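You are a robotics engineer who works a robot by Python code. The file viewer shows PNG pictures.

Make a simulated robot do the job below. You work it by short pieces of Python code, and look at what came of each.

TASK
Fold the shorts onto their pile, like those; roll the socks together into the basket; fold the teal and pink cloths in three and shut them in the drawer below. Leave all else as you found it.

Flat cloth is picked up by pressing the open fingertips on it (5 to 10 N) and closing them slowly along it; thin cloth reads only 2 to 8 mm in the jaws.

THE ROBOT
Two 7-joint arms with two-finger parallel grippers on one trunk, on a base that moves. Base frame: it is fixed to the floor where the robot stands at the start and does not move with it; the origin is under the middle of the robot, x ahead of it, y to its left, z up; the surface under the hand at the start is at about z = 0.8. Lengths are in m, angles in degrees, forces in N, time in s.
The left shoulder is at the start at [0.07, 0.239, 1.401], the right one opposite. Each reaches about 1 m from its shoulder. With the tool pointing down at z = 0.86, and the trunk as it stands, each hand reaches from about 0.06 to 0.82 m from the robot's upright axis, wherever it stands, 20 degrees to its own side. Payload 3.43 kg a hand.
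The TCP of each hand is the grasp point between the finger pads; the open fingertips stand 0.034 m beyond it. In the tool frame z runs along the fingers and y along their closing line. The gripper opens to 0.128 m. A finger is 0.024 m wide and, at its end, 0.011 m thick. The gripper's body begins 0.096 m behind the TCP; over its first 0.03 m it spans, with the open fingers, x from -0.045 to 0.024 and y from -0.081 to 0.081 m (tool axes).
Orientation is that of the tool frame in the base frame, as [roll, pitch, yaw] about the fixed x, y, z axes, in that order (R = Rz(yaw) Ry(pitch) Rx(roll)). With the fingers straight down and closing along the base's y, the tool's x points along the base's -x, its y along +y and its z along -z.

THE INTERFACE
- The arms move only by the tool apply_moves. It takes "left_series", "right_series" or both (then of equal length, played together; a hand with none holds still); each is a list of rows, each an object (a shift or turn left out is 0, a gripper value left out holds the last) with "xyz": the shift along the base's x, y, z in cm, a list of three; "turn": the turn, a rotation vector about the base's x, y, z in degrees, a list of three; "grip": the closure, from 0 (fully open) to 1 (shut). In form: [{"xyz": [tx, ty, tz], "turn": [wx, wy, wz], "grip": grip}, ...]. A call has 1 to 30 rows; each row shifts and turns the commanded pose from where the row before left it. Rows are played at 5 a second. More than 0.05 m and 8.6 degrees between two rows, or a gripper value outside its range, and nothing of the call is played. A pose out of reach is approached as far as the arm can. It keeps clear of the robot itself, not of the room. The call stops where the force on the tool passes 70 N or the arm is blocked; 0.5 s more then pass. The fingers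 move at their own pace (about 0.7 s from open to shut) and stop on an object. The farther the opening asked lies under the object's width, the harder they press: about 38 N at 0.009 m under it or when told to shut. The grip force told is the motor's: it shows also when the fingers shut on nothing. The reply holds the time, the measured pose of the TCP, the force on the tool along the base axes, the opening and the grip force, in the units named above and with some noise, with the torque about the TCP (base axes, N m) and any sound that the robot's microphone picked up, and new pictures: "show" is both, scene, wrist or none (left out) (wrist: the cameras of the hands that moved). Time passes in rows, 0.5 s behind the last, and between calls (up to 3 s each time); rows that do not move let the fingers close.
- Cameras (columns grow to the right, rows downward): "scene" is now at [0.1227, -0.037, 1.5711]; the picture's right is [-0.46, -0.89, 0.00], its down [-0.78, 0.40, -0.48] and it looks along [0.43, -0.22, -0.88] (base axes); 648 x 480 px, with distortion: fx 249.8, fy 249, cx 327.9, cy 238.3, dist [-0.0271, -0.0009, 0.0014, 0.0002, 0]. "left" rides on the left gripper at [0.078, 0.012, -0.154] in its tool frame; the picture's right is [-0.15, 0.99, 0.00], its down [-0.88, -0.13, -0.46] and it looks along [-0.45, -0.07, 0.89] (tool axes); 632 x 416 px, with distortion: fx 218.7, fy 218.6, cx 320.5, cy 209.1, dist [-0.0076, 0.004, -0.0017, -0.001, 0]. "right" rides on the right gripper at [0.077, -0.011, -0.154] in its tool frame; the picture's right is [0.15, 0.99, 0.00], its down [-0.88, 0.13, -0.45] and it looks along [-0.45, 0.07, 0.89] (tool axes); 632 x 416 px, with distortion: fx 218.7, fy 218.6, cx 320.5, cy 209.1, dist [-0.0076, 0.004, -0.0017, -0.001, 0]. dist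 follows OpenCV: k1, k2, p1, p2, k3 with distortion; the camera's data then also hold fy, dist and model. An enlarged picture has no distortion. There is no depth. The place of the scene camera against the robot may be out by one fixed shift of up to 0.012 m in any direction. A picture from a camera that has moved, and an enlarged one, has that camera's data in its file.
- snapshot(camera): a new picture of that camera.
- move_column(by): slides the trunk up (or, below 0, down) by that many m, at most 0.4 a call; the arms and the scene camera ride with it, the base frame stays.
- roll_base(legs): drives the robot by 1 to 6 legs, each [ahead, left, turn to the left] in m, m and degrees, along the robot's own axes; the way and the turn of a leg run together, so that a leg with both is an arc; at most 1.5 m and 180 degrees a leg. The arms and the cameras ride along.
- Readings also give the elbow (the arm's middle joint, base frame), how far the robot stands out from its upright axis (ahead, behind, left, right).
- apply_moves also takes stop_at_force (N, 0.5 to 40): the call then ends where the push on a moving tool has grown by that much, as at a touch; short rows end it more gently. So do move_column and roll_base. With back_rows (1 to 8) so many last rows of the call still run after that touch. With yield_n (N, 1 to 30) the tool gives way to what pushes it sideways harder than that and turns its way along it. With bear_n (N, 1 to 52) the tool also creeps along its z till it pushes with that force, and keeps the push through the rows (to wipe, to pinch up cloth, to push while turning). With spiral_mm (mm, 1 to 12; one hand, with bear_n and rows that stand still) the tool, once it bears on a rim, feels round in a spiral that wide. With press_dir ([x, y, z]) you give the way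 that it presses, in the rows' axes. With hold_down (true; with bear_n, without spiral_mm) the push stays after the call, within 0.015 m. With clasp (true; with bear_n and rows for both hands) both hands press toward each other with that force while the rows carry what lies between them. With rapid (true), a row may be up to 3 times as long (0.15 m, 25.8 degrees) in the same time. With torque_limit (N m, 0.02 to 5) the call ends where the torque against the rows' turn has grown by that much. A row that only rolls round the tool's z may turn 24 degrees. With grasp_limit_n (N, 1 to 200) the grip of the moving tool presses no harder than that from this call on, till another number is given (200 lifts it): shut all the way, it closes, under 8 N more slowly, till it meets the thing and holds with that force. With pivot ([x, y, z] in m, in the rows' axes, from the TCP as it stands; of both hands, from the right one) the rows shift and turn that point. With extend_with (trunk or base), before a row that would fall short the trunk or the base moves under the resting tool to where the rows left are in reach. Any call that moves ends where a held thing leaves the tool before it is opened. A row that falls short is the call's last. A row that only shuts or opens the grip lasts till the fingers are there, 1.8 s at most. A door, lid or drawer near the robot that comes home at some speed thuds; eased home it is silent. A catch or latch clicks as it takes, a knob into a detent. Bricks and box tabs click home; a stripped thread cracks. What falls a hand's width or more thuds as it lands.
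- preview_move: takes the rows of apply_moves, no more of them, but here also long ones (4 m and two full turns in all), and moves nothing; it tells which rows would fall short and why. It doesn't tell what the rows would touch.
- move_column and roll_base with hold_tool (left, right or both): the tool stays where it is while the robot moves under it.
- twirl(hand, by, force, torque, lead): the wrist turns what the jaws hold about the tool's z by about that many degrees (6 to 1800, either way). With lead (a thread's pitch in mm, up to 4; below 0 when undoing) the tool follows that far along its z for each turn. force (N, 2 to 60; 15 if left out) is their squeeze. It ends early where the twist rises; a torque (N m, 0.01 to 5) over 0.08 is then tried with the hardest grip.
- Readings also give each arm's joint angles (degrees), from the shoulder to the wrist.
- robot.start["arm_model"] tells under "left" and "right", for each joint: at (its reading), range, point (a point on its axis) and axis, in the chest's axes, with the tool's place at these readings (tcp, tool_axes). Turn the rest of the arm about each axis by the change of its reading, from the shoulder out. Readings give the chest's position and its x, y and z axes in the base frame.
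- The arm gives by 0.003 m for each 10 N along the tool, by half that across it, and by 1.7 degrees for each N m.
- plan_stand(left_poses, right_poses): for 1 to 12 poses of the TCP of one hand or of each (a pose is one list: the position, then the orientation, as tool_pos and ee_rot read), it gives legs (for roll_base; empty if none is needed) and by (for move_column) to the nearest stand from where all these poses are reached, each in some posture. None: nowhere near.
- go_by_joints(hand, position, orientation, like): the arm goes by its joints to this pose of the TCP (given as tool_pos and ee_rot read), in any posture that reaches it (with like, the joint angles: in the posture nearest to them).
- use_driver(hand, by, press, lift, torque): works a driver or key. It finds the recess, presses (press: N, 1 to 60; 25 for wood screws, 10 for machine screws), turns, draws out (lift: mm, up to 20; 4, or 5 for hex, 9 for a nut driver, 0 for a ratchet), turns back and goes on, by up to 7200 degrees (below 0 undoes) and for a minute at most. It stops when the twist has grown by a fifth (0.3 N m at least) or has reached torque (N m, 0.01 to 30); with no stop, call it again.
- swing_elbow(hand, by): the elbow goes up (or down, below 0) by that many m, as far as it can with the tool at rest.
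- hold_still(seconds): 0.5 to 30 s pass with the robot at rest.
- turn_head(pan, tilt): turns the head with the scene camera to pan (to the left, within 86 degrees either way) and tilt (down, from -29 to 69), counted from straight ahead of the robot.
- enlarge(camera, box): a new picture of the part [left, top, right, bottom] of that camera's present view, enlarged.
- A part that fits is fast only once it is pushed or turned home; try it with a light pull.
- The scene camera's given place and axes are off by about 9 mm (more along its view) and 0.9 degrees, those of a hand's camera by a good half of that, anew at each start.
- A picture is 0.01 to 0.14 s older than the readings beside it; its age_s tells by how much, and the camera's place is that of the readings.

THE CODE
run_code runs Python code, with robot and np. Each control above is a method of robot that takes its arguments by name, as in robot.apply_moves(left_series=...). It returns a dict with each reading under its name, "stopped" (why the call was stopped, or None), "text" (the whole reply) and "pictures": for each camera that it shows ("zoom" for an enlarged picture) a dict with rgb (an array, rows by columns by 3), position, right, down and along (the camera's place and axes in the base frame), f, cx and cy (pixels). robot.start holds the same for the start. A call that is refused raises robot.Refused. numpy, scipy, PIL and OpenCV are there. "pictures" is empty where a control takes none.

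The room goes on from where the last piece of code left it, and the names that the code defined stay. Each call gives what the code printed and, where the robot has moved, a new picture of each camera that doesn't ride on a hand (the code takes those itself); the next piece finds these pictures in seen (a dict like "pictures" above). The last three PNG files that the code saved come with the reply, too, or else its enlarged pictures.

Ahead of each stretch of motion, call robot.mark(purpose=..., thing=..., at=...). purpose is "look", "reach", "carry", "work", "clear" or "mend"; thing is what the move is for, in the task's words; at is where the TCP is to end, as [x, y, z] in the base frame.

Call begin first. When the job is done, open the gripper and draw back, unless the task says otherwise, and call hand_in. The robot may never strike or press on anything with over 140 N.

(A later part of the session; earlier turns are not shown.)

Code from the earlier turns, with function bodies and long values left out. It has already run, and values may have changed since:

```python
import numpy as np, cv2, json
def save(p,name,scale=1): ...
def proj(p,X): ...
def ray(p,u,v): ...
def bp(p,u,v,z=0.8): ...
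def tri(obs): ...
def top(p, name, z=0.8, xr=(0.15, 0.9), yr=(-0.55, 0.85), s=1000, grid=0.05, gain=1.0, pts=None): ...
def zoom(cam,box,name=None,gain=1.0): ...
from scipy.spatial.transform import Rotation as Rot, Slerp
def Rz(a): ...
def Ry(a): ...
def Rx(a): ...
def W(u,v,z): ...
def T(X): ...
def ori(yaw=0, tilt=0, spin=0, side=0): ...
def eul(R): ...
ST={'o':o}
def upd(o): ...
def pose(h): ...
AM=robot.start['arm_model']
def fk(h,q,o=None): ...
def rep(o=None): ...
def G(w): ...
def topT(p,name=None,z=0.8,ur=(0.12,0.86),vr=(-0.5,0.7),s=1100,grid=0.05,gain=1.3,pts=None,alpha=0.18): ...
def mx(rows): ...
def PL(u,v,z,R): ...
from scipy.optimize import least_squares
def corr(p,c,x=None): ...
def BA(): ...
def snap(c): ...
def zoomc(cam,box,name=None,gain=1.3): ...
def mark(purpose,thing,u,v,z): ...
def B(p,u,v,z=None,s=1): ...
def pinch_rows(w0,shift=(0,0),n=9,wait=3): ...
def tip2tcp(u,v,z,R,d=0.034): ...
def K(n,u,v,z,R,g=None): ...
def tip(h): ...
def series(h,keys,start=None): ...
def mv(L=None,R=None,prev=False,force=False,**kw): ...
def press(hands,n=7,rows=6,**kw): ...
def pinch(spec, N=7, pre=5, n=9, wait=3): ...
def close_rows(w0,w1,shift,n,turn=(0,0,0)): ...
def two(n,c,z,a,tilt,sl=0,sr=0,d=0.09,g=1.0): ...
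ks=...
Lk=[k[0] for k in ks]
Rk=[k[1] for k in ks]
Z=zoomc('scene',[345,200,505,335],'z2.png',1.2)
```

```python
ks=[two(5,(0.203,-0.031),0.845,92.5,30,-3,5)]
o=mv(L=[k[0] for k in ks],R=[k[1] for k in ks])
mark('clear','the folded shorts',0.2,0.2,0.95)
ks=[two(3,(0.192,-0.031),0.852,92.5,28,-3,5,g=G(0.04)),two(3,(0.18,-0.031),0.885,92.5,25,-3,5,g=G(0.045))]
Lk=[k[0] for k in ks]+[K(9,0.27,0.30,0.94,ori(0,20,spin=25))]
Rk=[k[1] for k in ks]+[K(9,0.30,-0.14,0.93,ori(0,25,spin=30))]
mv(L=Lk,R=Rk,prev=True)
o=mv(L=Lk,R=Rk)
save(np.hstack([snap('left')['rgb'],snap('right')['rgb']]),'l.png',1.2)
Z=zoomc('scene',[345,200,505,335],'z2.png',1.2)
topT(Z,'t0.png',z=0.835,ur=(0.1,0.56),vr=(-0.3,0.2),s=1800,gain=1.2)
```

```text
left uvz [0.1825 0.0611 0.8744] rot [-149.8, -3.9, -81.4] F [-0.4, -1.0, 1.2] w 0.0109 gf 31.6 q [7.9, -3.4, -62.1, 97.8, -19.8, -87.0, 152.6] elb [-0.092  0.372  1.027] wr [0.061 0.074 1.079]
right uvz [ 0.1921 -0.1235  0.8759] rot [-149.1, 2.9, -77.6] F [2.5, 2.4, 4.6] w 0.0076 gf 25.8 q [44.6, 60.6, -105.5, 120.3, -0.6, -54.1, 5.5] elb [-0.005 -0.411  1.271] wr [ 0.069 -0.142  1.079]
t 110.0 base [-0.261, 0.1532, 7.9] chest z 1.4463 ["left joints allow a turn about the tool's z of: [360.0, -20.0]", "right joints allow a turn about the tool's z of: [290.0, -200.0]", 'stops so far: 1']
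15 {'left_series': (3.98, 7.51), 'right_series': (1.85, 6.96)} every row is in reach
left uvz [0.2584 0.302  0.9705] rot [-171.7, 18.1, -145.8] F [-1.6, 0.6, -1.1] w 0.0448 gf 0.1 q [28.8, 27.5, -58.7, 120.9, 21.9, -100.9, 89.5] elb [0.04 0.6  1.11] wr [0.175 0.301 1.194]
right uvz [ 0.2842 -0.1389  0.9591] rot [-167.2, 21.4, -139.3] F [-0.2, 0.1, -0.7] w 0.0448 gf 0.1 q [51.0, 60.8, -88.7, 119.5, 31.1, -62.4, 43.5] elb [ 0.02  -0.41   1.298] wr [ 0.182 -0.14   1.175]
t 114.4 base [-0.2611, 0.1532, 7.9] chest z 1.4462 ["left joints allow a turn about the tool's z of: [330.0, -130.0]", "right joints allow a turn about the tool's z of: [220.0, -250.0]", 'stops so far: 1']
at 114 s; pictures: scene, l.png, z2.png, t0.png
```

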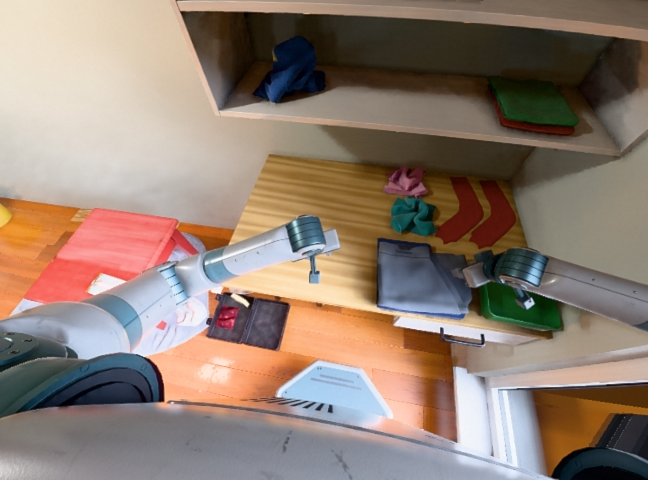

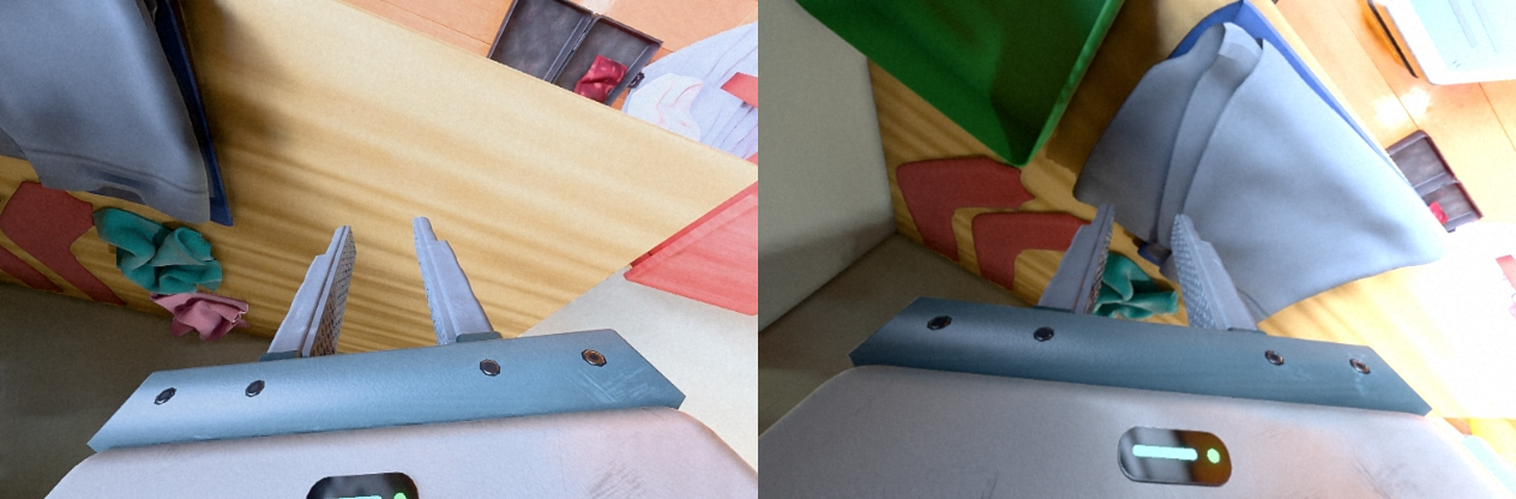

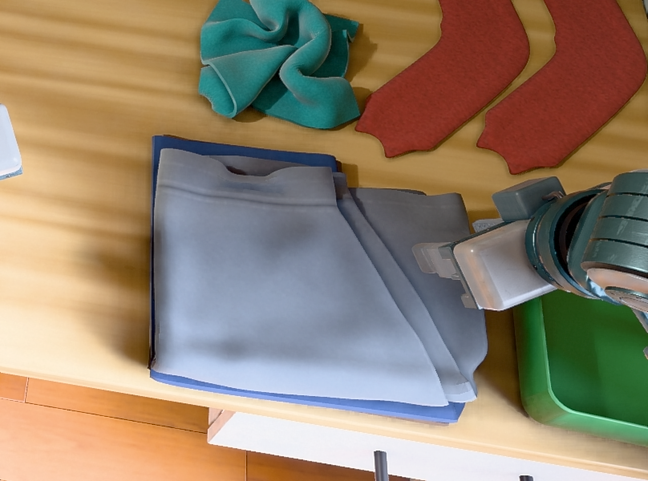

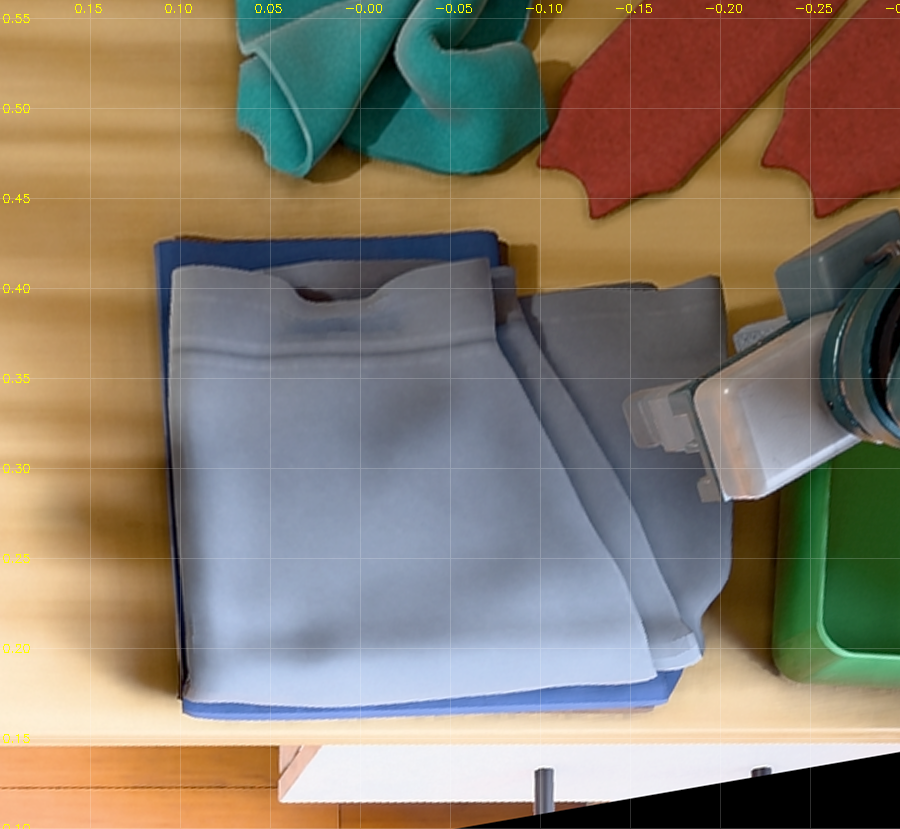

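```python
Z=zoomc('scene',[425,165,535,260],'z1.png',1.5)
topT(Z,'t0.png',z=0.803,ur=(0.38,0.87),vr=(-0.5,0.0),s=1800,gain=1.5,grid=0.025)
def ik(h,p,R,q0,wq=1e-3,fix=None,o=None):
    m=AM[h];lo=np.array(m['range'])[:,0]+1;hi=np.array(m['range'])[:,1]-1
    q0=np.clip(np.array(q0,float),lo+1e-3,hi-1e-3)
    def f(q):
        P,Rq=fk(h,q,o)
        r=list((P[7]-p)*100)+list(np.degrees(Rot.from_matrix(Rq@R.T).as_rotvec())*0.3)+list((q-q0)*wq)
        for i,v in (fix or {}).items(): r.append((q[i]-v)*0.3)
        return r
    s=least_squares(f,q0,bounds=(lo,hi));P,Rq=fk(h,s.x,o)
    return s.x,np.linalg.norm(P[7]-p),np.degrees(Rot.from_matrix(Rq@R.T).magnitude())
def straight(h,tipuvz,az,q57,q0):
    # joints 1..4 so that, with joint 6 = 0, the tip is at tipuvz and the hand points to azimuth az (table frame)
    def f(x):
        P,R=fk(h,list(x)+[q57[0],0,q57[1]]);zt=T(R[:,2])
        return list((T(P[7])+0.034*zt-tipuvz)*100)+[(np.degrees(np.arctan2(zt[1],zt[0]))-az)*0.3]
    s=least_squares(f,q0);q=list(s.x)+[q57[0],0,q57[1]];P,R=fk(h,q)
    return np.array(q),T(P[3]),T(R.T),s.cost
for tp,az in [((0.42,0.17,1.17),-53),((0.42,0.17,1.10),-53),((0.42,0.2,1.05),-50),((0.42,0.25,0.98),-45),((0.42,0.3,0.83),-40)]:
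    q,e,A,c=straight('left',np.array(tp),az,(-160,-168),[30,40,-60,100])
    print(tp,az,'q',np.round(q),'elbow',np.round(e,2),'x',np.round(A[0],2),'y',np.round(A[1],2),'z',np.round(A[2],2),round(c,3))
P,R0_=fk('left',[30,40,-60,100,0,0,0])
for dq in ([30,0,0],[0,0,30]):
    _,R1_=fk('left',[30,40,-60,100]+dq);print(dq,np.round(np.degrees(Rot.from_matrix(R0_.T@R1_).as_rotvec()),1))
```

```text
(0.42, 0.17, 1.17) -53 q [  30.   33.  -54.  105. -160.    0. -168.] elbow [0.04 0.64 1.13] x [ 0.22  0.04 -0.98] y [0.77 0.61 0.2 ] z [ 0.6  -0.79  0.1 ] 0.0
(0.42, 0.17, 1.1) -53 q [  30.   34.  -59.  100. -160.    0. -168.] elbow [0.04 0.64 1.13] x [ 0.14  0.12 -0.98] y [0.79 0.59 0.19] z [ 0.6  -0.8  -0.02] 0.0
(0.42, 0.2, 1.05) -50 q [  27.   35.  -57.   98. -160.    0. -168.] elbow [0.02 0.65 1.13] x [ 0.06  0.16 -0.98] y [0.77 0.63 0.15] z [ 0.64 -0.76 -0.08] 0.0
(0.42, 0.25, 0.98) -45 q [  22.   36.  -54.   93. -160.    0. -168.] elbow [-0.01  0.65  1.11] x [-0.05  0.21 -0.98] y [0.72 0.69 0.11] z [ 0.7  -0.7  -0.18] 0.0
(0.42, 0.3, 0.83) -40 q [  22.   32.  -59.   77. -160.    0. -168.] elbow [-0.01  0.63  1.1 ] x [-0.23  0.36 -0.9 ] y [0.68 0.73 0.11] z [ 0.7  -0.59 -0.41] 0.0
[30, 0, 0] [ -0.   0. -30.]
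[0, 0, 30] [ -0.   0. -30.]
at 114 s; pictures: z1.png, t0.png
```

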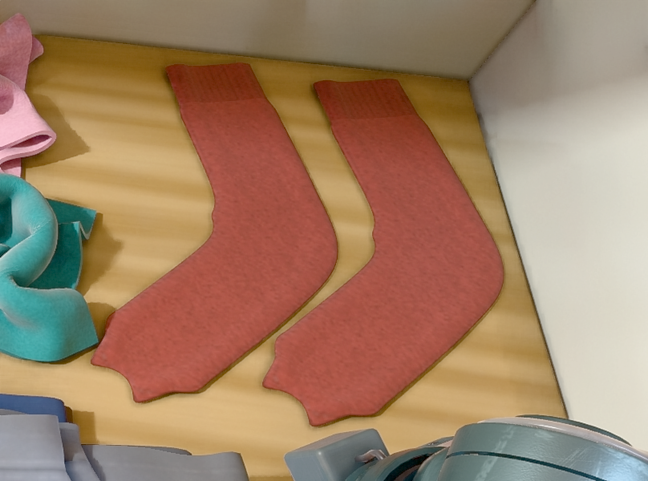

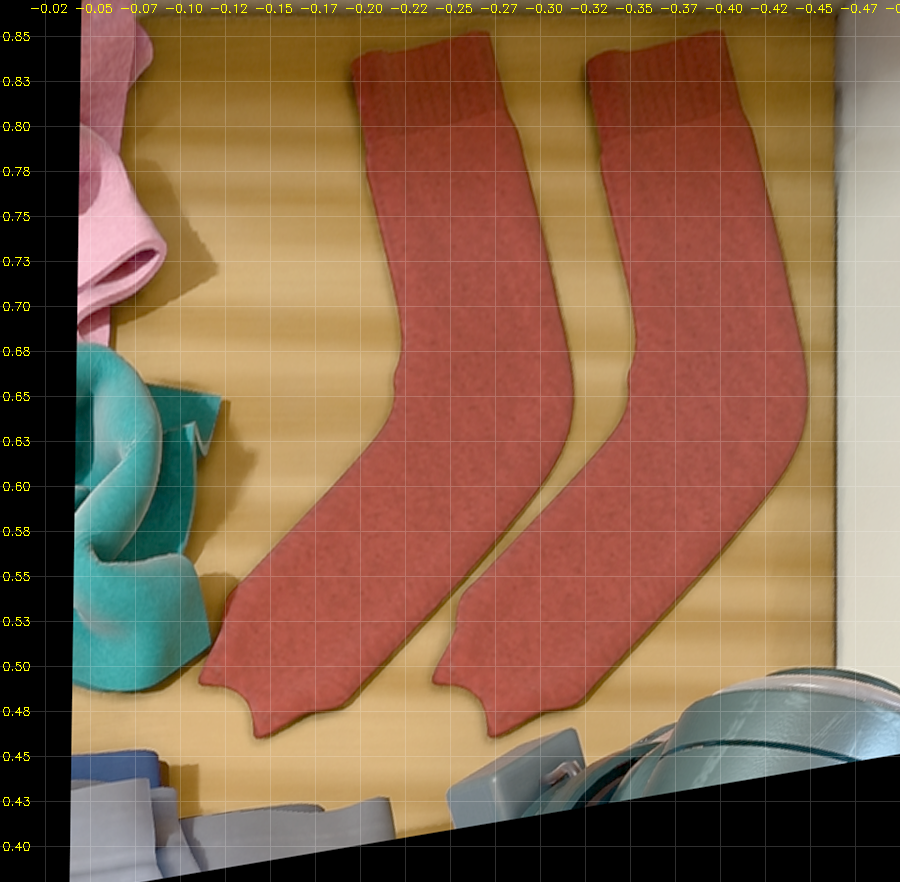

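```python
def elbow_worst(h,keys,o=None):
    # outermost place the elbow could take along the keys (table frame)
    o=o or ST['o'];P,_=fk(h,o[h+'_joint angles'],o);S=T(P[1]);out=[]
    for k in keys:
        Wr=np.array(k[1])-0.238*T(k[2][:,2]);d=np.linalg.norm(Wr-S);a=(0.429**2-0.338**2+d*d)/(2*d)
        r=np.sqrt(max(0.429**2-a*a,0));n=(Wr-S)/d;c=S+a*n;e=np.array([0,-1.,0]);e=e-n*(e@n);e/=np.linalg.norm(e)
        out.append((round(float(d),2),np.round(c+r*e,2).tolist(),np.round(Wr,2).tolist()))
    return out
mark('reach','the toe of the right sock',0.496,-0.277,0.838)
Rk=[K(9,0.385,-0.272,0.895,ori(46,0,side=0),G(0.054))]
print(elbow_worst('right',Rk))
o=mv(R=Rk)
P,_=fk('right',o['right_joint angles']);assert T(P[3])[1]>-0.37
o=upd(robot.roll_base(legs=[[0.11,0,0]]));rep(o)
R6=snap('right');save(R6,'r.png',1.5)
topT(R6,'t1.png',z=0.803,ur=(0.38,0.62),vr=(-0.4,-0.05),s=3000,gain=1.5,grid=0.025)
```

```text
[(0.65, [0.1, -0.37, 1.31], [0.38, -0.27, 1.17])]
left uvz [0.2579 0.3015 0.9706] rot [-171.7, 18.1, -145.8] F [-1.7, 0.3, -0.9] w 0.0448 gf 0.1 q [28.8, 27.5, -58.7, 121.1, 21.8, -101.1, 89.5] elb [0.04  0.6   1.109] wr [0.175 0.301 1.194]
right uvz [ 0.3845 -0.2725  0.9286] rot [179.7, 0.0, -126.4] F [-0.4, 0.4, -0.4] w 0.0538 gf 0.1 q [64.3, 52.0, -92.2, 74.3, 80.2, -64.2, -20.9] elb [ 0.096 -0.37   1.319] wr [ 0.383 -0.273  1.167]
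t 116.8 base [-0.2611, 0.1532, 7.9] chest z 1.4453 ["right joints allow a turn about the tool's z of: [190.0, -150.0]", 'stops so far: 1']
left uvz [0.3677 0.3015 0.9709] rot [-171.7, 18.1, -145.8] F [-1.0, 0.4, -0.9] w 0.0448 gf 0.1 q [28.8, 27.5, -58.7, 121.2, 21.8, -101.1, 89.6] elb [0.15 0.6  1.11] wr [0.284 0.301 1.194]
right uvz [ 0.4951 -0.2729  0.9288] rot [179.8, 0.0, -126.4] F [-0.2, 0.1, 0.4] w 0.0538 gf 0.0 q [64.3, 52.0, -92.2, 74.3, 80.1, -64.2, -20.8] elb [ 0.206 -0.37   1.319] wr [ 0.492 -0.273  1.167]
t 118.9 base [-0.1475, 0.1719, 8.1] chest z 1.4453 ['stops so far: 1']
at 119 s; pictures: scene, r.png, t1.png
```

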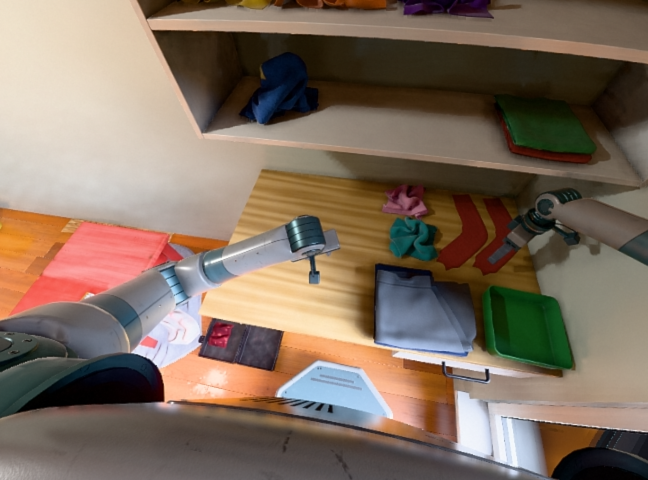

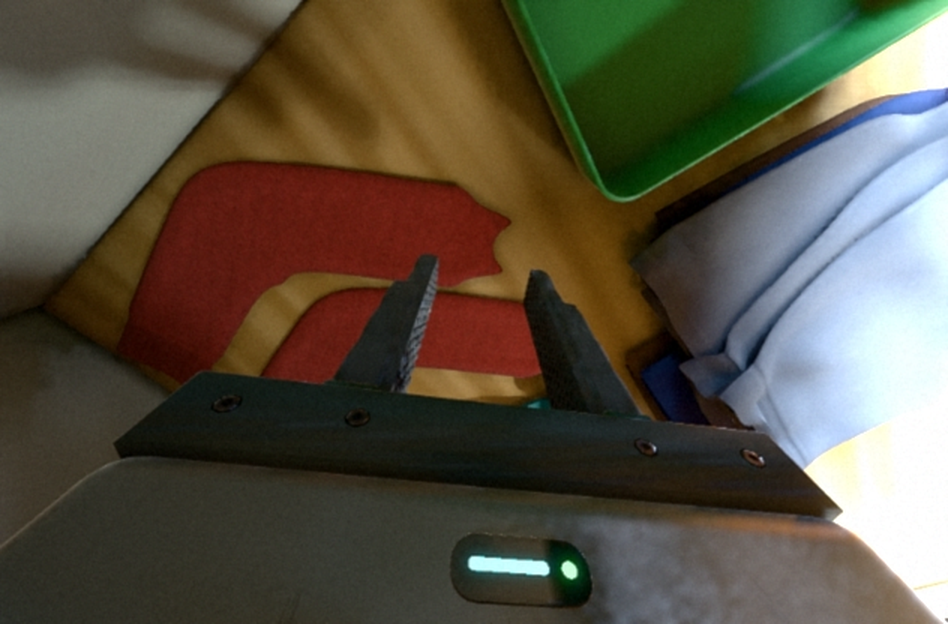

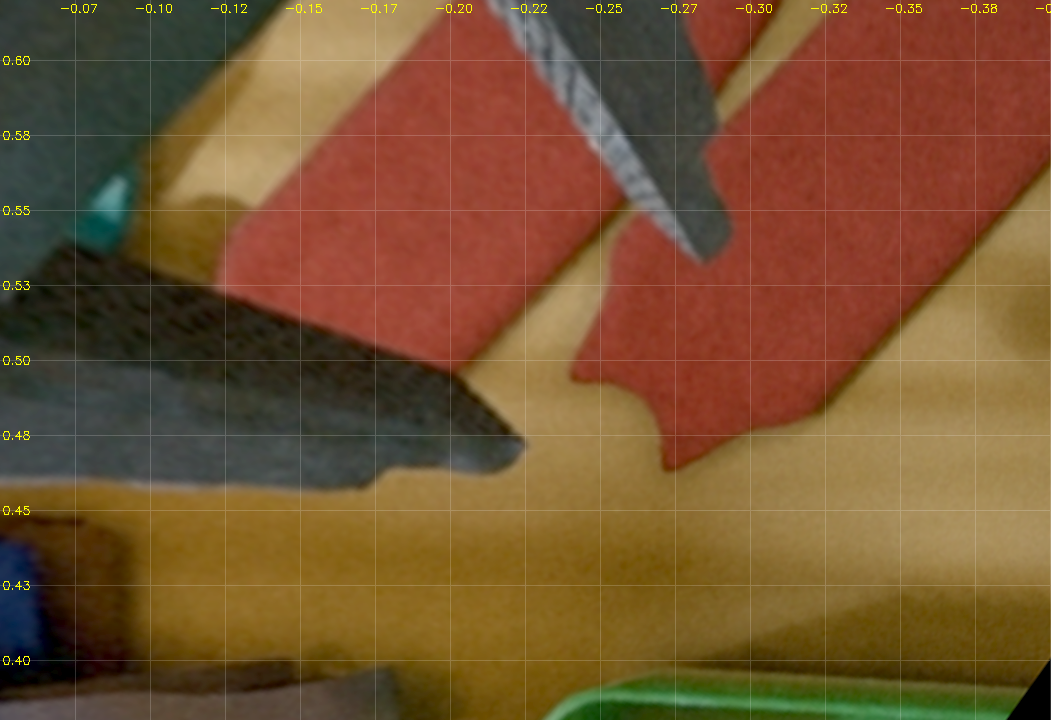

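```python
f=np.array([0.72,-0.69])
o=mv(R=[K(6,0.499,-0.276,0.809,ori(46,0,side=-1.5))])
def edge_pinch(spec,N=8,pre=5,n=9):
    # spec: hand -> (opening, shift (du,dv), extra turn (table axes, deg))
    a={h+'_series':[{'xyz':[0,0,0]}]*pre+close_rows(w,0.0,sh,n,t)+[{'xyz':[0,0,0],'grip':1.0}]*3 for h,(w,sh,t) in spec.items()}
    o=upd(robot.apply_moves(**a,bear_n=N,press_dir=[0,0,-1]));rep(o);return o
o=edge_pinch({'right':(0.054,f*0.023,(0,0,0))},N=7,pre=6)
print(tip('right'))
zoomc('right',[230,90,430,260],'z1.png',1.8)
```

```text
left uvz [0.3687 0.3017 0.9704] rot [-171.7, 18.1, -145.8] F [-1.0, 0.9, -0.4] w 0.0448 gf 0.0 q [28.8, 27.5, -58.7, 121.1, 21.8, -101.1, 89.5] elb [0.151 0.6   1.109] wr [0.285 0.301 1.193]
right uvz [ 0.4983 -0.2752  0.8423] rot [-178.7, -0.2, -126.0] F [-0.3, 0.0, 0.1] w 0.0538 gf 0.0 q [57.0, 45.4, -91.4, 61.9, 78.5, -56.6, -25.6] elb [ 0.218 -0.334  1.268] wr [ 0.493 -0.27   1.081]
t 120.6 base [-0.1475, 0.1719, 8.1] chest z 1.4453 ["right joints allow a turn about the tool's z of: [200.0, -140.0]", 'stops so far: 1']
left uvz [0.3682 0.3023 0.9706] rot [-171.7, 18.1, -145.8] F [-1.5, 0.9, -0.3] w 0.0448 gf 0.1 q [28.9, 27.5, -58.7, 121.0, 21.9, -101.1, 89.5] elb [0.151 0.6   1.11 ] wr [0.285 0.302 1.194]
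right uvz [ 0.5159 -0.2901  0.8359] rot [-178.3, 0.1, -126.2] F [-1.6, 1.4, 7.1] w 0.0034 gf 37.6 q [56.4, 42.6, -89.6, 53.7, 80.8, -56.2, -31.7] elb [ 0.227 -0.317  1.259] wr [ 0.508 -0.285  1.074]
t 124.3 base [-0.1475, 0.1719, 8.1] chest z 1.4453 ["right joints allow a turn about the tool's z of: [210.0, -140.0]", 'stops so far: 1']
[ 0.5167 -0.2907  0.8019]
at 124 s; pictures: scene, z1.png
```

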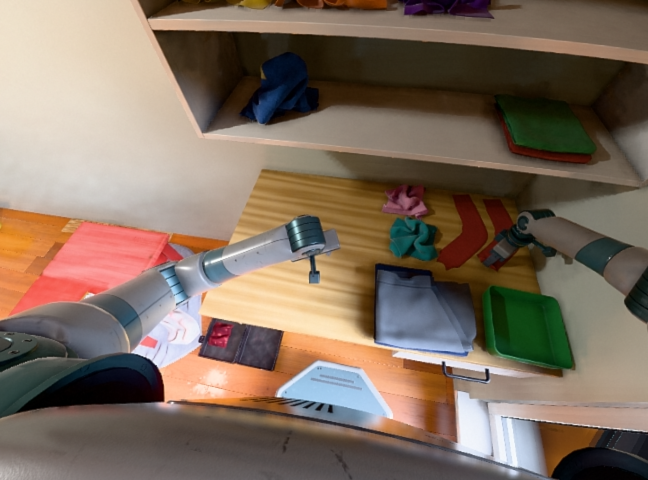

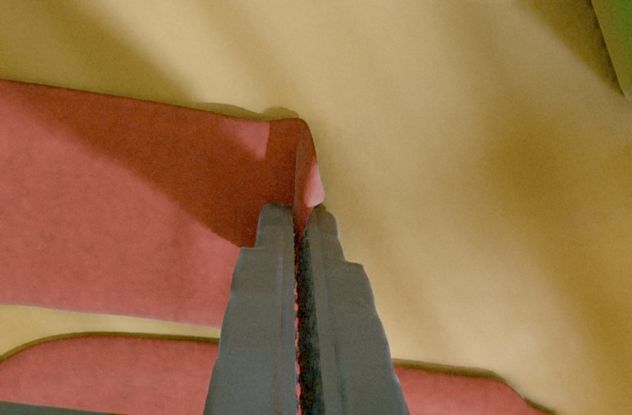

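```python
mark('carry','the right sock onto the left sock',0.517,-0.161,0.85)
Rk=[K(4,0.53,-0.28,0.865,ori(0,17,spin=46),1.0),K(5,0.555,-0.185,0.895,ori(0,28,spin=52)),K(5,0.517,-0.161,0.82,ori(0,10,spin=48))]
print(elbow_worst('right',Rk))
o=mv(R=Rk)
R6=snap('right');save(R6,'r.png',1.5)
Z=zoomc('scene',[400,185,540,295],'z1.png',1.5)
topT(Z,'t0.png',z=0.803,ur=(0.38,0.87),vr=(-0.5,0.0),s=1800,gain=1.5,grid=0.025)
```

```text
[(0.64, [0.18, -0.38, 1.3], [0.45, -0.28, 1.13]), (0.59, [0.19, -0.37, 1.29], [0.43, -0.18, 1.14]), (0.64, [0.22, -0.32, 1.26], [0.47, -0.16, 1.09])]
left uvz [0.3688 0.302  0.9703] rot [-171.7, 18.0, -145.8] F [-1.4, 0.6, -0.8] w 0.0448 gf 0.2 q [28.8, 27.5, -58.7, 121.1, 21.8, -101.1, 89.5] elb [0.151 0.6   1.109] wr [0.286 0.302 1.193]
right uvz [ 0.5101 -0.1617  0.8506] rot [-172.9, 6.5, -123.9] F [0.2, 0.4, 0.5] w 0.0034 gf 38.0 q [55.9, 43.1, -90.8, 76.8, 61.8, -54.0, -4.6] elb [ 0.224 -0.321  1.257] wr [ 0.468 -0.161  1.086]
t 127.6 base [-0.1475, 0.1719, 8.1] chest z 1.4453 ["right joints allow a turn about the tool's z of: [250.0, -180.0]", 'stops so far: 1']
at 128 s; pictures: scene, r.png, z1.png, t0.png
```

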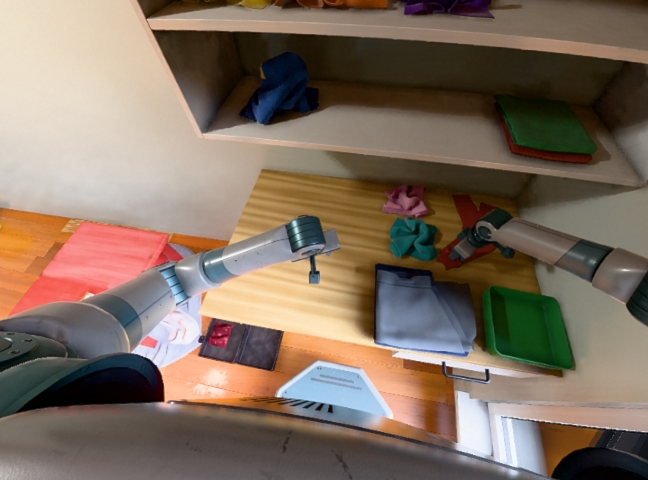

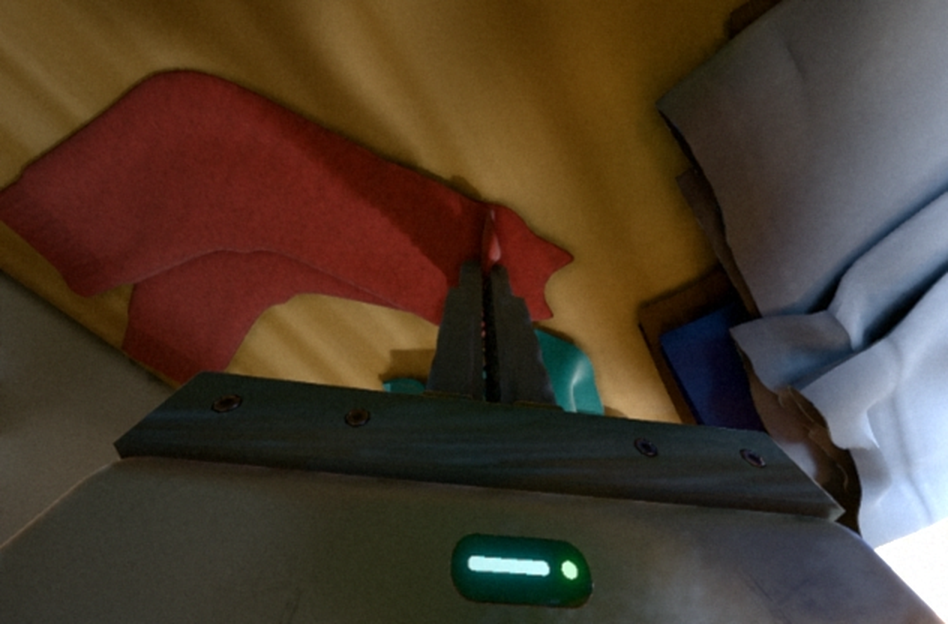

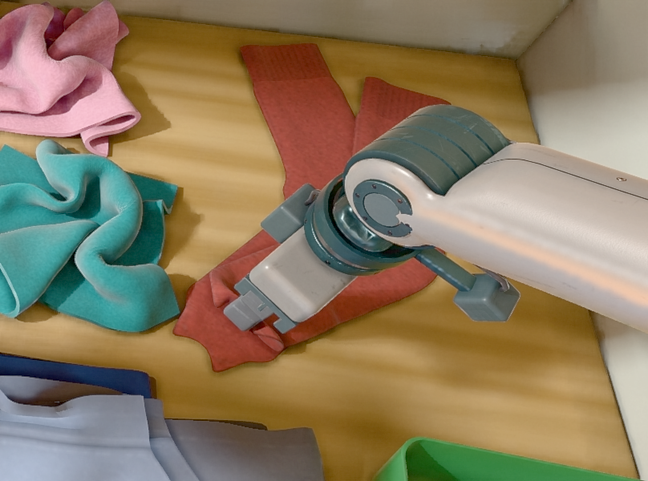

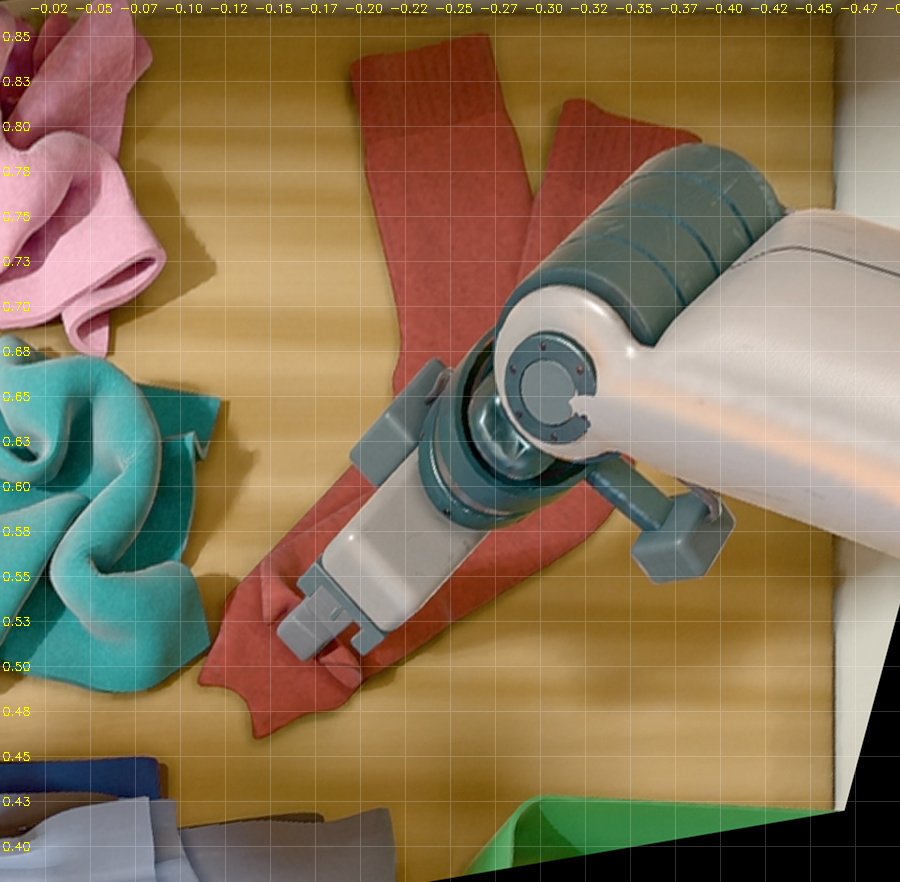

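```python
mark('reach','the toes of both socks',0.517,-0.161,0.838)
Rp=ori(44,0,side=-3)
o=mv(R=[K(5,0.499,-0.146,0.816,Rp,(0.95,G(0.058))),K(2,0.499,-0.146,0.809,Rp)])
Zr=zoomc('right',[230,90,430,260],'z1.png',1.8)
o=edge_pinch({'right':(0.058,f*0.024,W(0,0,0)+np.array([-0.72,-0.69,0])*3)},N=8,pre=6)
print(tip('right'))
zoomc('right',[230,90,430,260],'z2.png',1.8)
```

```text
left uvz [0.3685 0.3019 0.9705] rot [-171.7, 18.1, -145.8] F [-1.6, 0.8, -0.9] w 0.0448 gf 0.0 q [28.8, 27.5, -58.7, 121.1, 21.8, -101.1, 89.5] elb [0.151 0.6   1.109] wr [0.285 0.302 1.193]
right uvz [ 0.4986 -0.1447  0.8431] rot [-176.9, 0.0, -127.8] F [-0.4, 0.1, 0.6] w 0.0585 gf 0.1 q [56.6, 38.9, -91.0, 72.8, 66.2, -61.5, -3.3] elb [ 0.242 -0.295  1.25 ] wr [ 0.487 -0.135  1.081]
t 129.4 base [-0.1475, 0.1719, 8.1] chest z 1.4453 ["right joints allow a turn about the tool's z of: [240.0, -170.0]", 'stops so far: 1']
left uvz [0.3681 0.3026 0.9707] rot [-171.6, 18.1, -145.8] F [-1.7, 0.7, -0.7] w 0.0448 gf 0.0 q [28.9, 27.5, -58.7, 121.0, 21.9, -101.1, 89.5] elb [0.15  0.601 1.11 ] wr [0.285 0.302 1.194]
right uvz [ 0.5164 -0.161   0.8368] rot [-173.9, 0.1, -127.8] F [-2.4, 1.7, 8.5] w 0.005 gf 36.1 q [56.3, 37.7, -90.8, 68.6, 64.2, -59.9, -4.8] elb [ 0.244 -0.287  1.247] wr [ 0.496 -0.143  1.073]
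t 133.2 base [-0.1475, 0.1719, 8.1] chest z 1.4454 ["right joints allow a turn about the tool's z of: [250.0, -170.0]", 'stops so far: 1']
[ 0.5189 -0.1635  0.803 ]
at 133 s; pictures: scene, z1.png, z2.png
```

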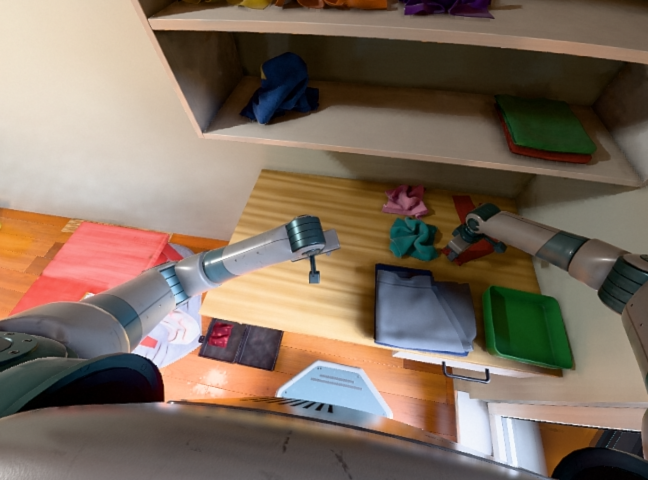

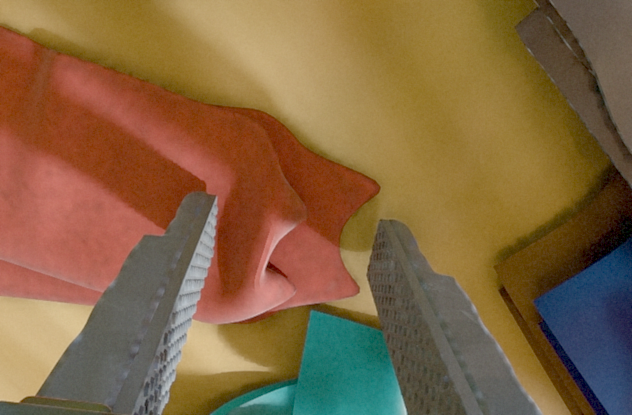

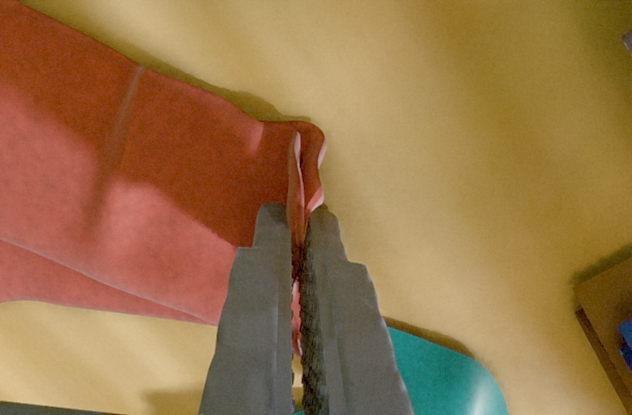

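```python
mark('carry','both socks to the free part of the counter',0.39,0.17,1.25)
Rk=[K(5,0.522,-0.17,0.885,ori(-25,24,spin=69),1.0),K(6,0.52,-0.17,1.0,ori(-35,42,spin=79))]
print(elbow_worst('right',Rk))
o=mv(R=Rk)
Z=zoomc('scene',[380,150,560,295],'z1.png',1.5)
o=upd(robot.roll_base(legs=[[-0.11,0,0]]));rep(o)
Rk=[K(6,0.43,-0.15,1.13,ori(-28,50,spin=62),1.0),K(6,0.42,-0.06,1.225,ori(-5,55,spin=5)),K(9,0.40,0.17,1.24,ori(37,55,spin=-90))]
print(elbow_worst('right',Rk))
Lk=[K(6,0.27,0.36,0.94,ori(0,22,spin=15)),K(6,0.29,0.44,0.95,ori(-20,35,spin=10)),K(9,0.30,0.46,0.95,ori(-45,60,spin=0))]
mv(R=Rk,prev=True)
save(snap('right'),'r.png',1.5)
```

```text
[(0.57, [0.21, -0.34, 1.27], [0.42, -0.12, 1.13]), (0.49, [0.21, -0.35, 1.29], [0.37, -0.07, 1.2])]
left uvz [0.3685 0.3019 0.9704] rot [-171.7, 18.0, -145.8] F [-1.4, 0.9, -0.7] w 0.0448 gf 0.0 q [28.8, 27.5, -58.7, 121.0, 21.8, -101.0, 89.5] elb [0.151 0.6   1.11 ] wr [0.286 0.302 1.194]
right uvz [ 0.5012 -0.1586  1.0223] rot [-138.6, 7.4, -125.4] F [-1.8, -0.5, -0.7] w 0.0048 gf 34.8 q [62.1, 48.7, -93.2, 111.7, 22.2, -86.8, 30.0] elb [ 0.217 -0.352  1.301] wr [ 0.369 -0.068  1.2  ]
t 136.0 base [-0.1475, 0.1719, 8.1] chest z 1.4461 ["right joints allow a turn about the tool's z of: [230.0, -230.0]", 'stops so far: 1']
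left uvz [0.2599 0.302  0.9698] rot [-171.7, 18.0, -145.8] F [-1.7, 0.8, -0.1] w 0.0448 gf 0.1 q [28.8, 27.5, -58.7, 120.9, 21.8, -100.9, 89.5] elb [0.042 0.6   1.11 ] wr [0.177 0.302 1.193]
right uvz [ 0.3917 -0.1577  1.0208] rot [-138.5, 7.2, -125.4] F [-1.6, -0.3, 0.3] w 0.0048 gf 35.3 q [62.0, 48.5, -93.2, 111.7, 22.0, -87.0, 30.0] elb [ 0.109 -0.351  1.3  ] wr [ 0.26  -0.066  1.198]
t 138.2 base [-0.2577, 0.151, 7.7] chest z 1.446 ['stops so far: 1']
[(0.43, [0.12, -0.36, 1.35], [0.25, -0.05, 1.3]), (0.37, [0.12, -0.37, 1.39], [0.2, -0.04, 1.38]), (0.4, [0.18, -0.3, 1.4], [0.22, 0.04, 1.4])]
24 {'right_series': (2.55, 7.71)} every row is in reach
at 138 s; pictures: scene, z1.png, r.png
```

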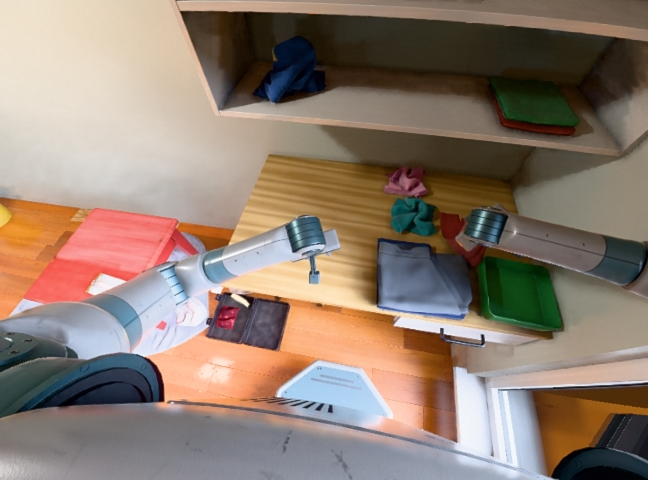

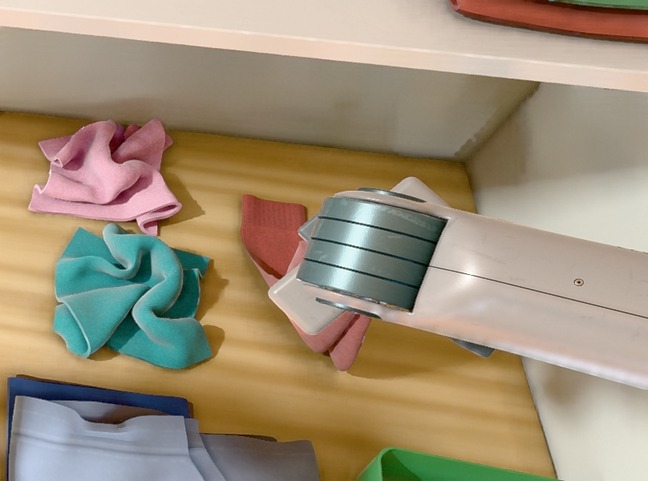

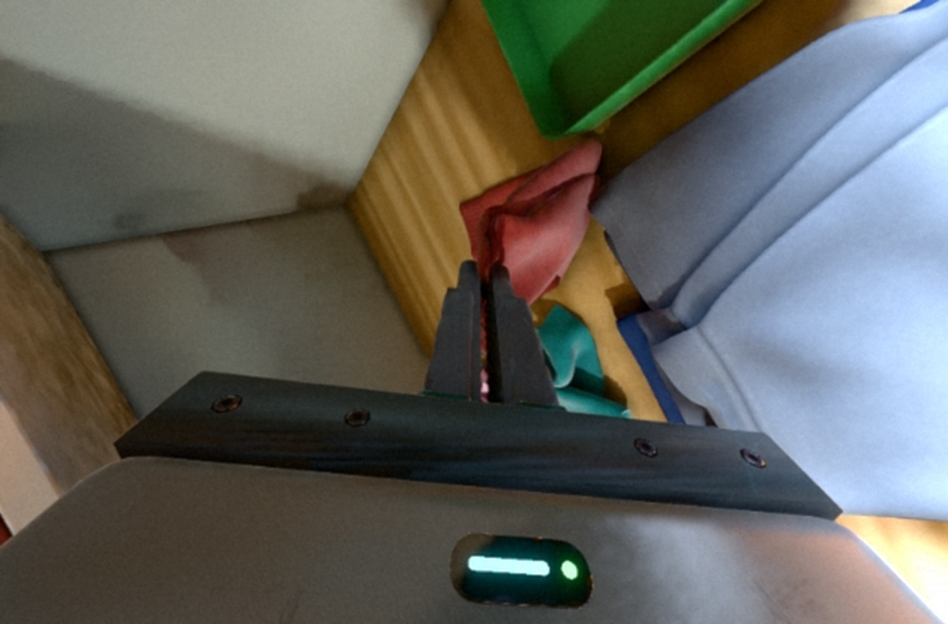

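```python
Rk=[K(6,0.44,-0.16,1.14,ori(-32,50,spin=68),1.0),K(5,0.435,-0.12,1.23,ori(-18,55,spin=30)),K(13,0.40,0.19,1.25,ori(37,55,spin=-90))]
print(elbow_worst('right',Rk))
o=mv(R=Rk)
Z=zoomc('scene',[250,100,450,290],'z1.png',1.3)
save(snap('right'),'r.png',1.5);save(snap('left'),'l.png',1.5)
```

```text
[(0.45, [0.13, -0.36, 1.36], [0.26, -0.05, 1.31]), (0.39, [0.12, -0.37, 1.4], [0.22, -0.05, 1.39]), (0.4, [0.2, -0.28, 1.41], [0.22, 0.06, 1.41])]
left uvz [0.2585 0.3027 0.9703] rot [-171.6, 18.0, -145.8] F [-1.8, 0.8, -0.9] w 0.0448 gf 0.1 q [28.8, 27.5, -58.7, 121.0, 21.8, -101.0, 89.5] elb [0.041 0.601 1.11 ] wr [0.176 0.303 1.194]
right uvz [0.3764 0.1737 1.2704] rot [125.2, 0.0, 134.8] F [1.1, 1.0, -1.8] w 0.0048 gf 35.5 q [49.4, 23.8, -46.0, 128.6, 34.3, -85.9, 123.9] elb [ 0.156 -0.202  1.203] wr [0.219 0.059 1.408]
t 144.6 base [-0.2577, 0.151, 7.7] chest z 1.4463 ["right joints allow a turn about the tool's z of: [90.0, -360.0]", 'stops so far: 1']
at 146 s; pictures: scene, z1.png, r.png, l.png
```

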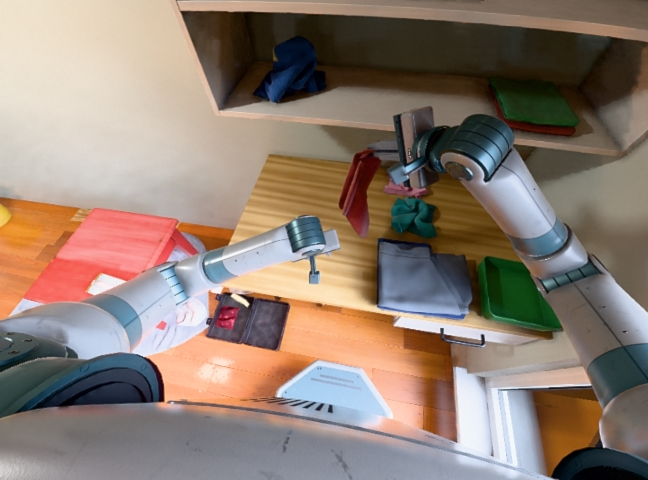

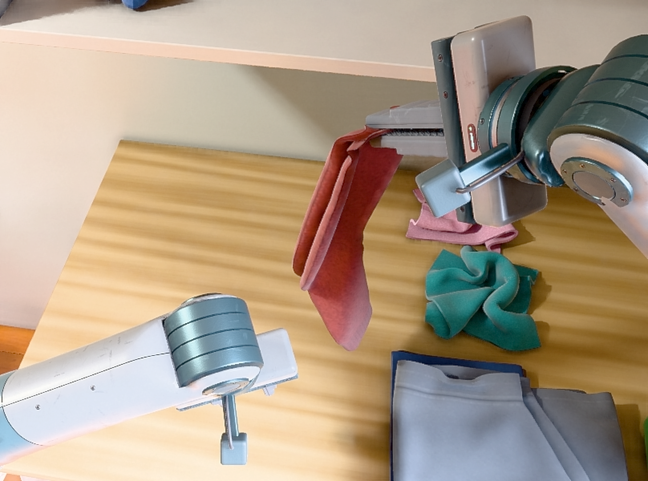

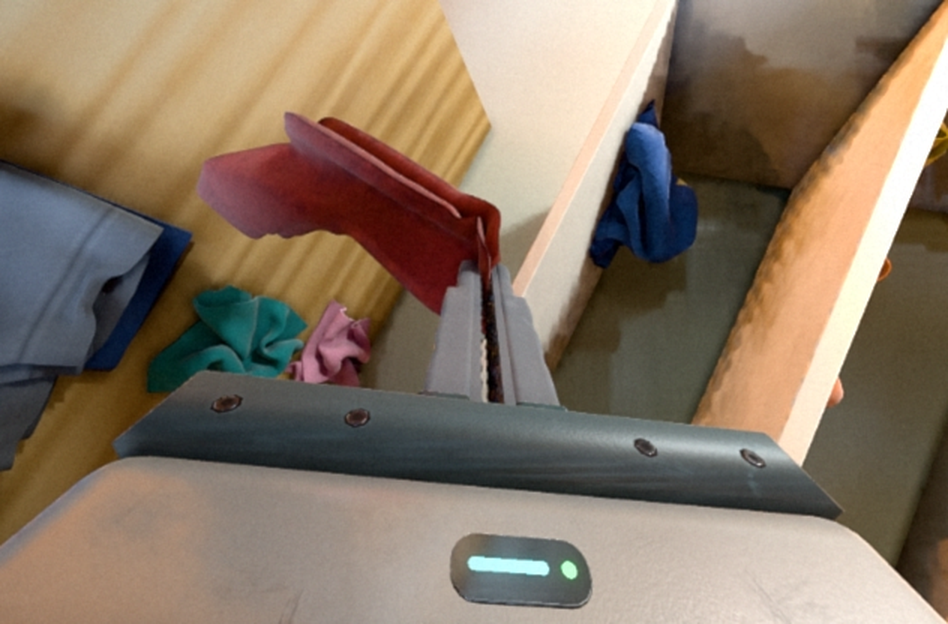

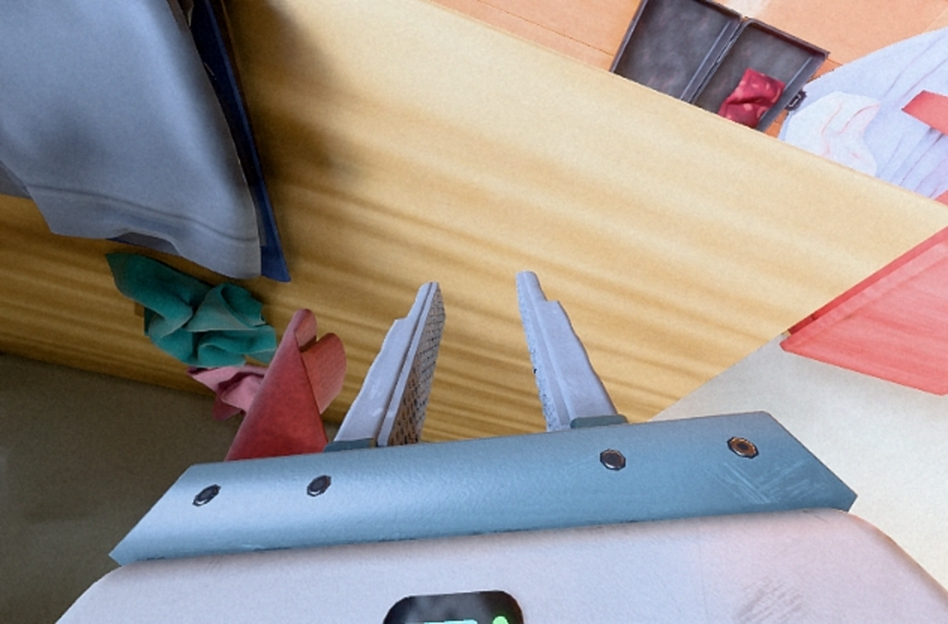

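```python
Za=zoomc('scene',[305,140,415,245],'z1.png',1.5)
Zb=zoomc('right',[115,55,355,225],'z2.png',1.5)
Zc=zoomc('left',[130,190,270,320],'z3.png',1.5)
```

```text
at 148 s; pictures: z1.png, z2.png, z3.png
```

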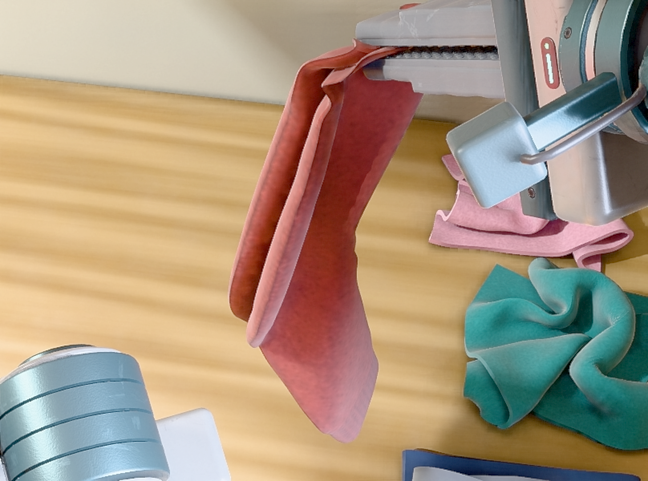

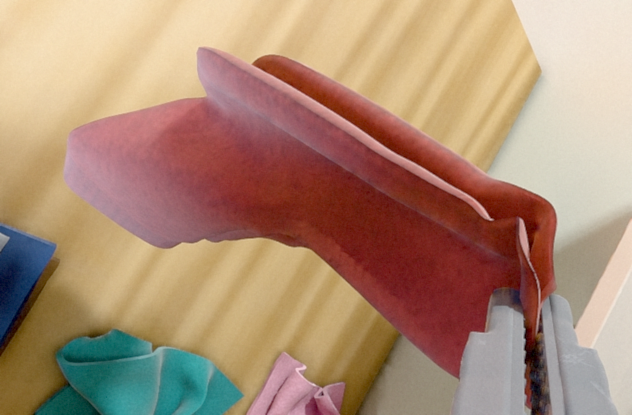

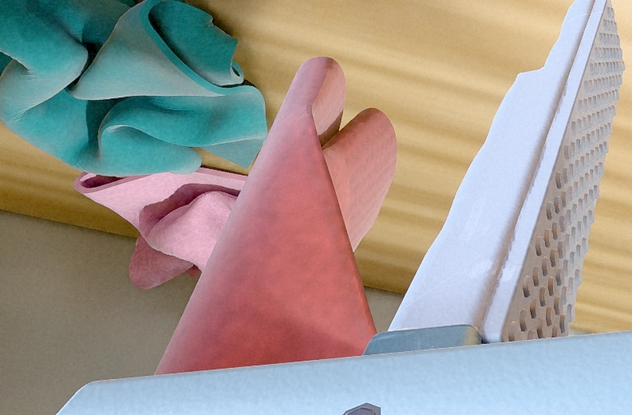

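```python
e_=np.array([np.cos(np.radians(-53)),np.sin(np.radians(-53)),0]);n_=np.array([np.cos(np.radians(37)),np.sin(np.radians(37)),0])
t0=tip('right');print(t0)
for nm,ob in {'A top':[(Za,302,66),(Zb,550,200)],'B top':[(Za,328,96),(Zb,492,219)],'inner top':[(Za,420,95),(Zb,460,378)],'ankle':[(Za,356,240),(Zb,305,247)],'heelB':[(Za,253,346),(Zb,200,48)],'heelA':[(Za,236,315),(Zb,260,57)],'bottom':[(Za,346,441),(Zb,66,170),(Zc,322,58)]}.items():
    X,r_=tri(ob);d=T(X)-t0;print(nm,np.round(T(X),3),'e,n,z',np.round([d@e_,d@n_,d[2]],3),r_)
```

```text
[0.3987 0.1904 1.2508]
A top [0.361 0.224 1.26 ] e,n,z [-0.05  -0.01   0.009] [array([ 1.4, -4.1]), array([-4.5, -4.5])]
B top [0.355 0.21  1.248] e,n,z [-0.042 -0.023 -0.003] [array([ 0.8, -3.8]), array([-4.6, -3.5])]
inner top [0.326 0.164 1.282] e,n,z [-0.023 -0.074  0.031] [array([11.8, -8.4]), array([ -6.4, -26.5])]
ankle [0.42  0.187 1.087] e,n,z [ 0.016  0.015 -0.163] [array([-5.8, -9.7]), array([-13.7,   1.4])]
heelB [0.344 0.241 1.058] e,n,z [-0.073 -0.013 -0.193] [array([-5.2, -6. ]), array([-11.5,   1.5])]
heelA [0.361 0.254 1.068] e,n,z [-0.074  0.009 -0.183] [array([-5.3, -8.3]), array([-13.8,   0.1])]
bottom [0.386 0.166 0.897] e,n,z [ 0.012 -0.025 -0.354] [array([-2.8, -1. ]), array([-5.9,  3.1]), array([3.5, 3.3])]
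at 148 s; pictures: none, as the robot has not moved
```

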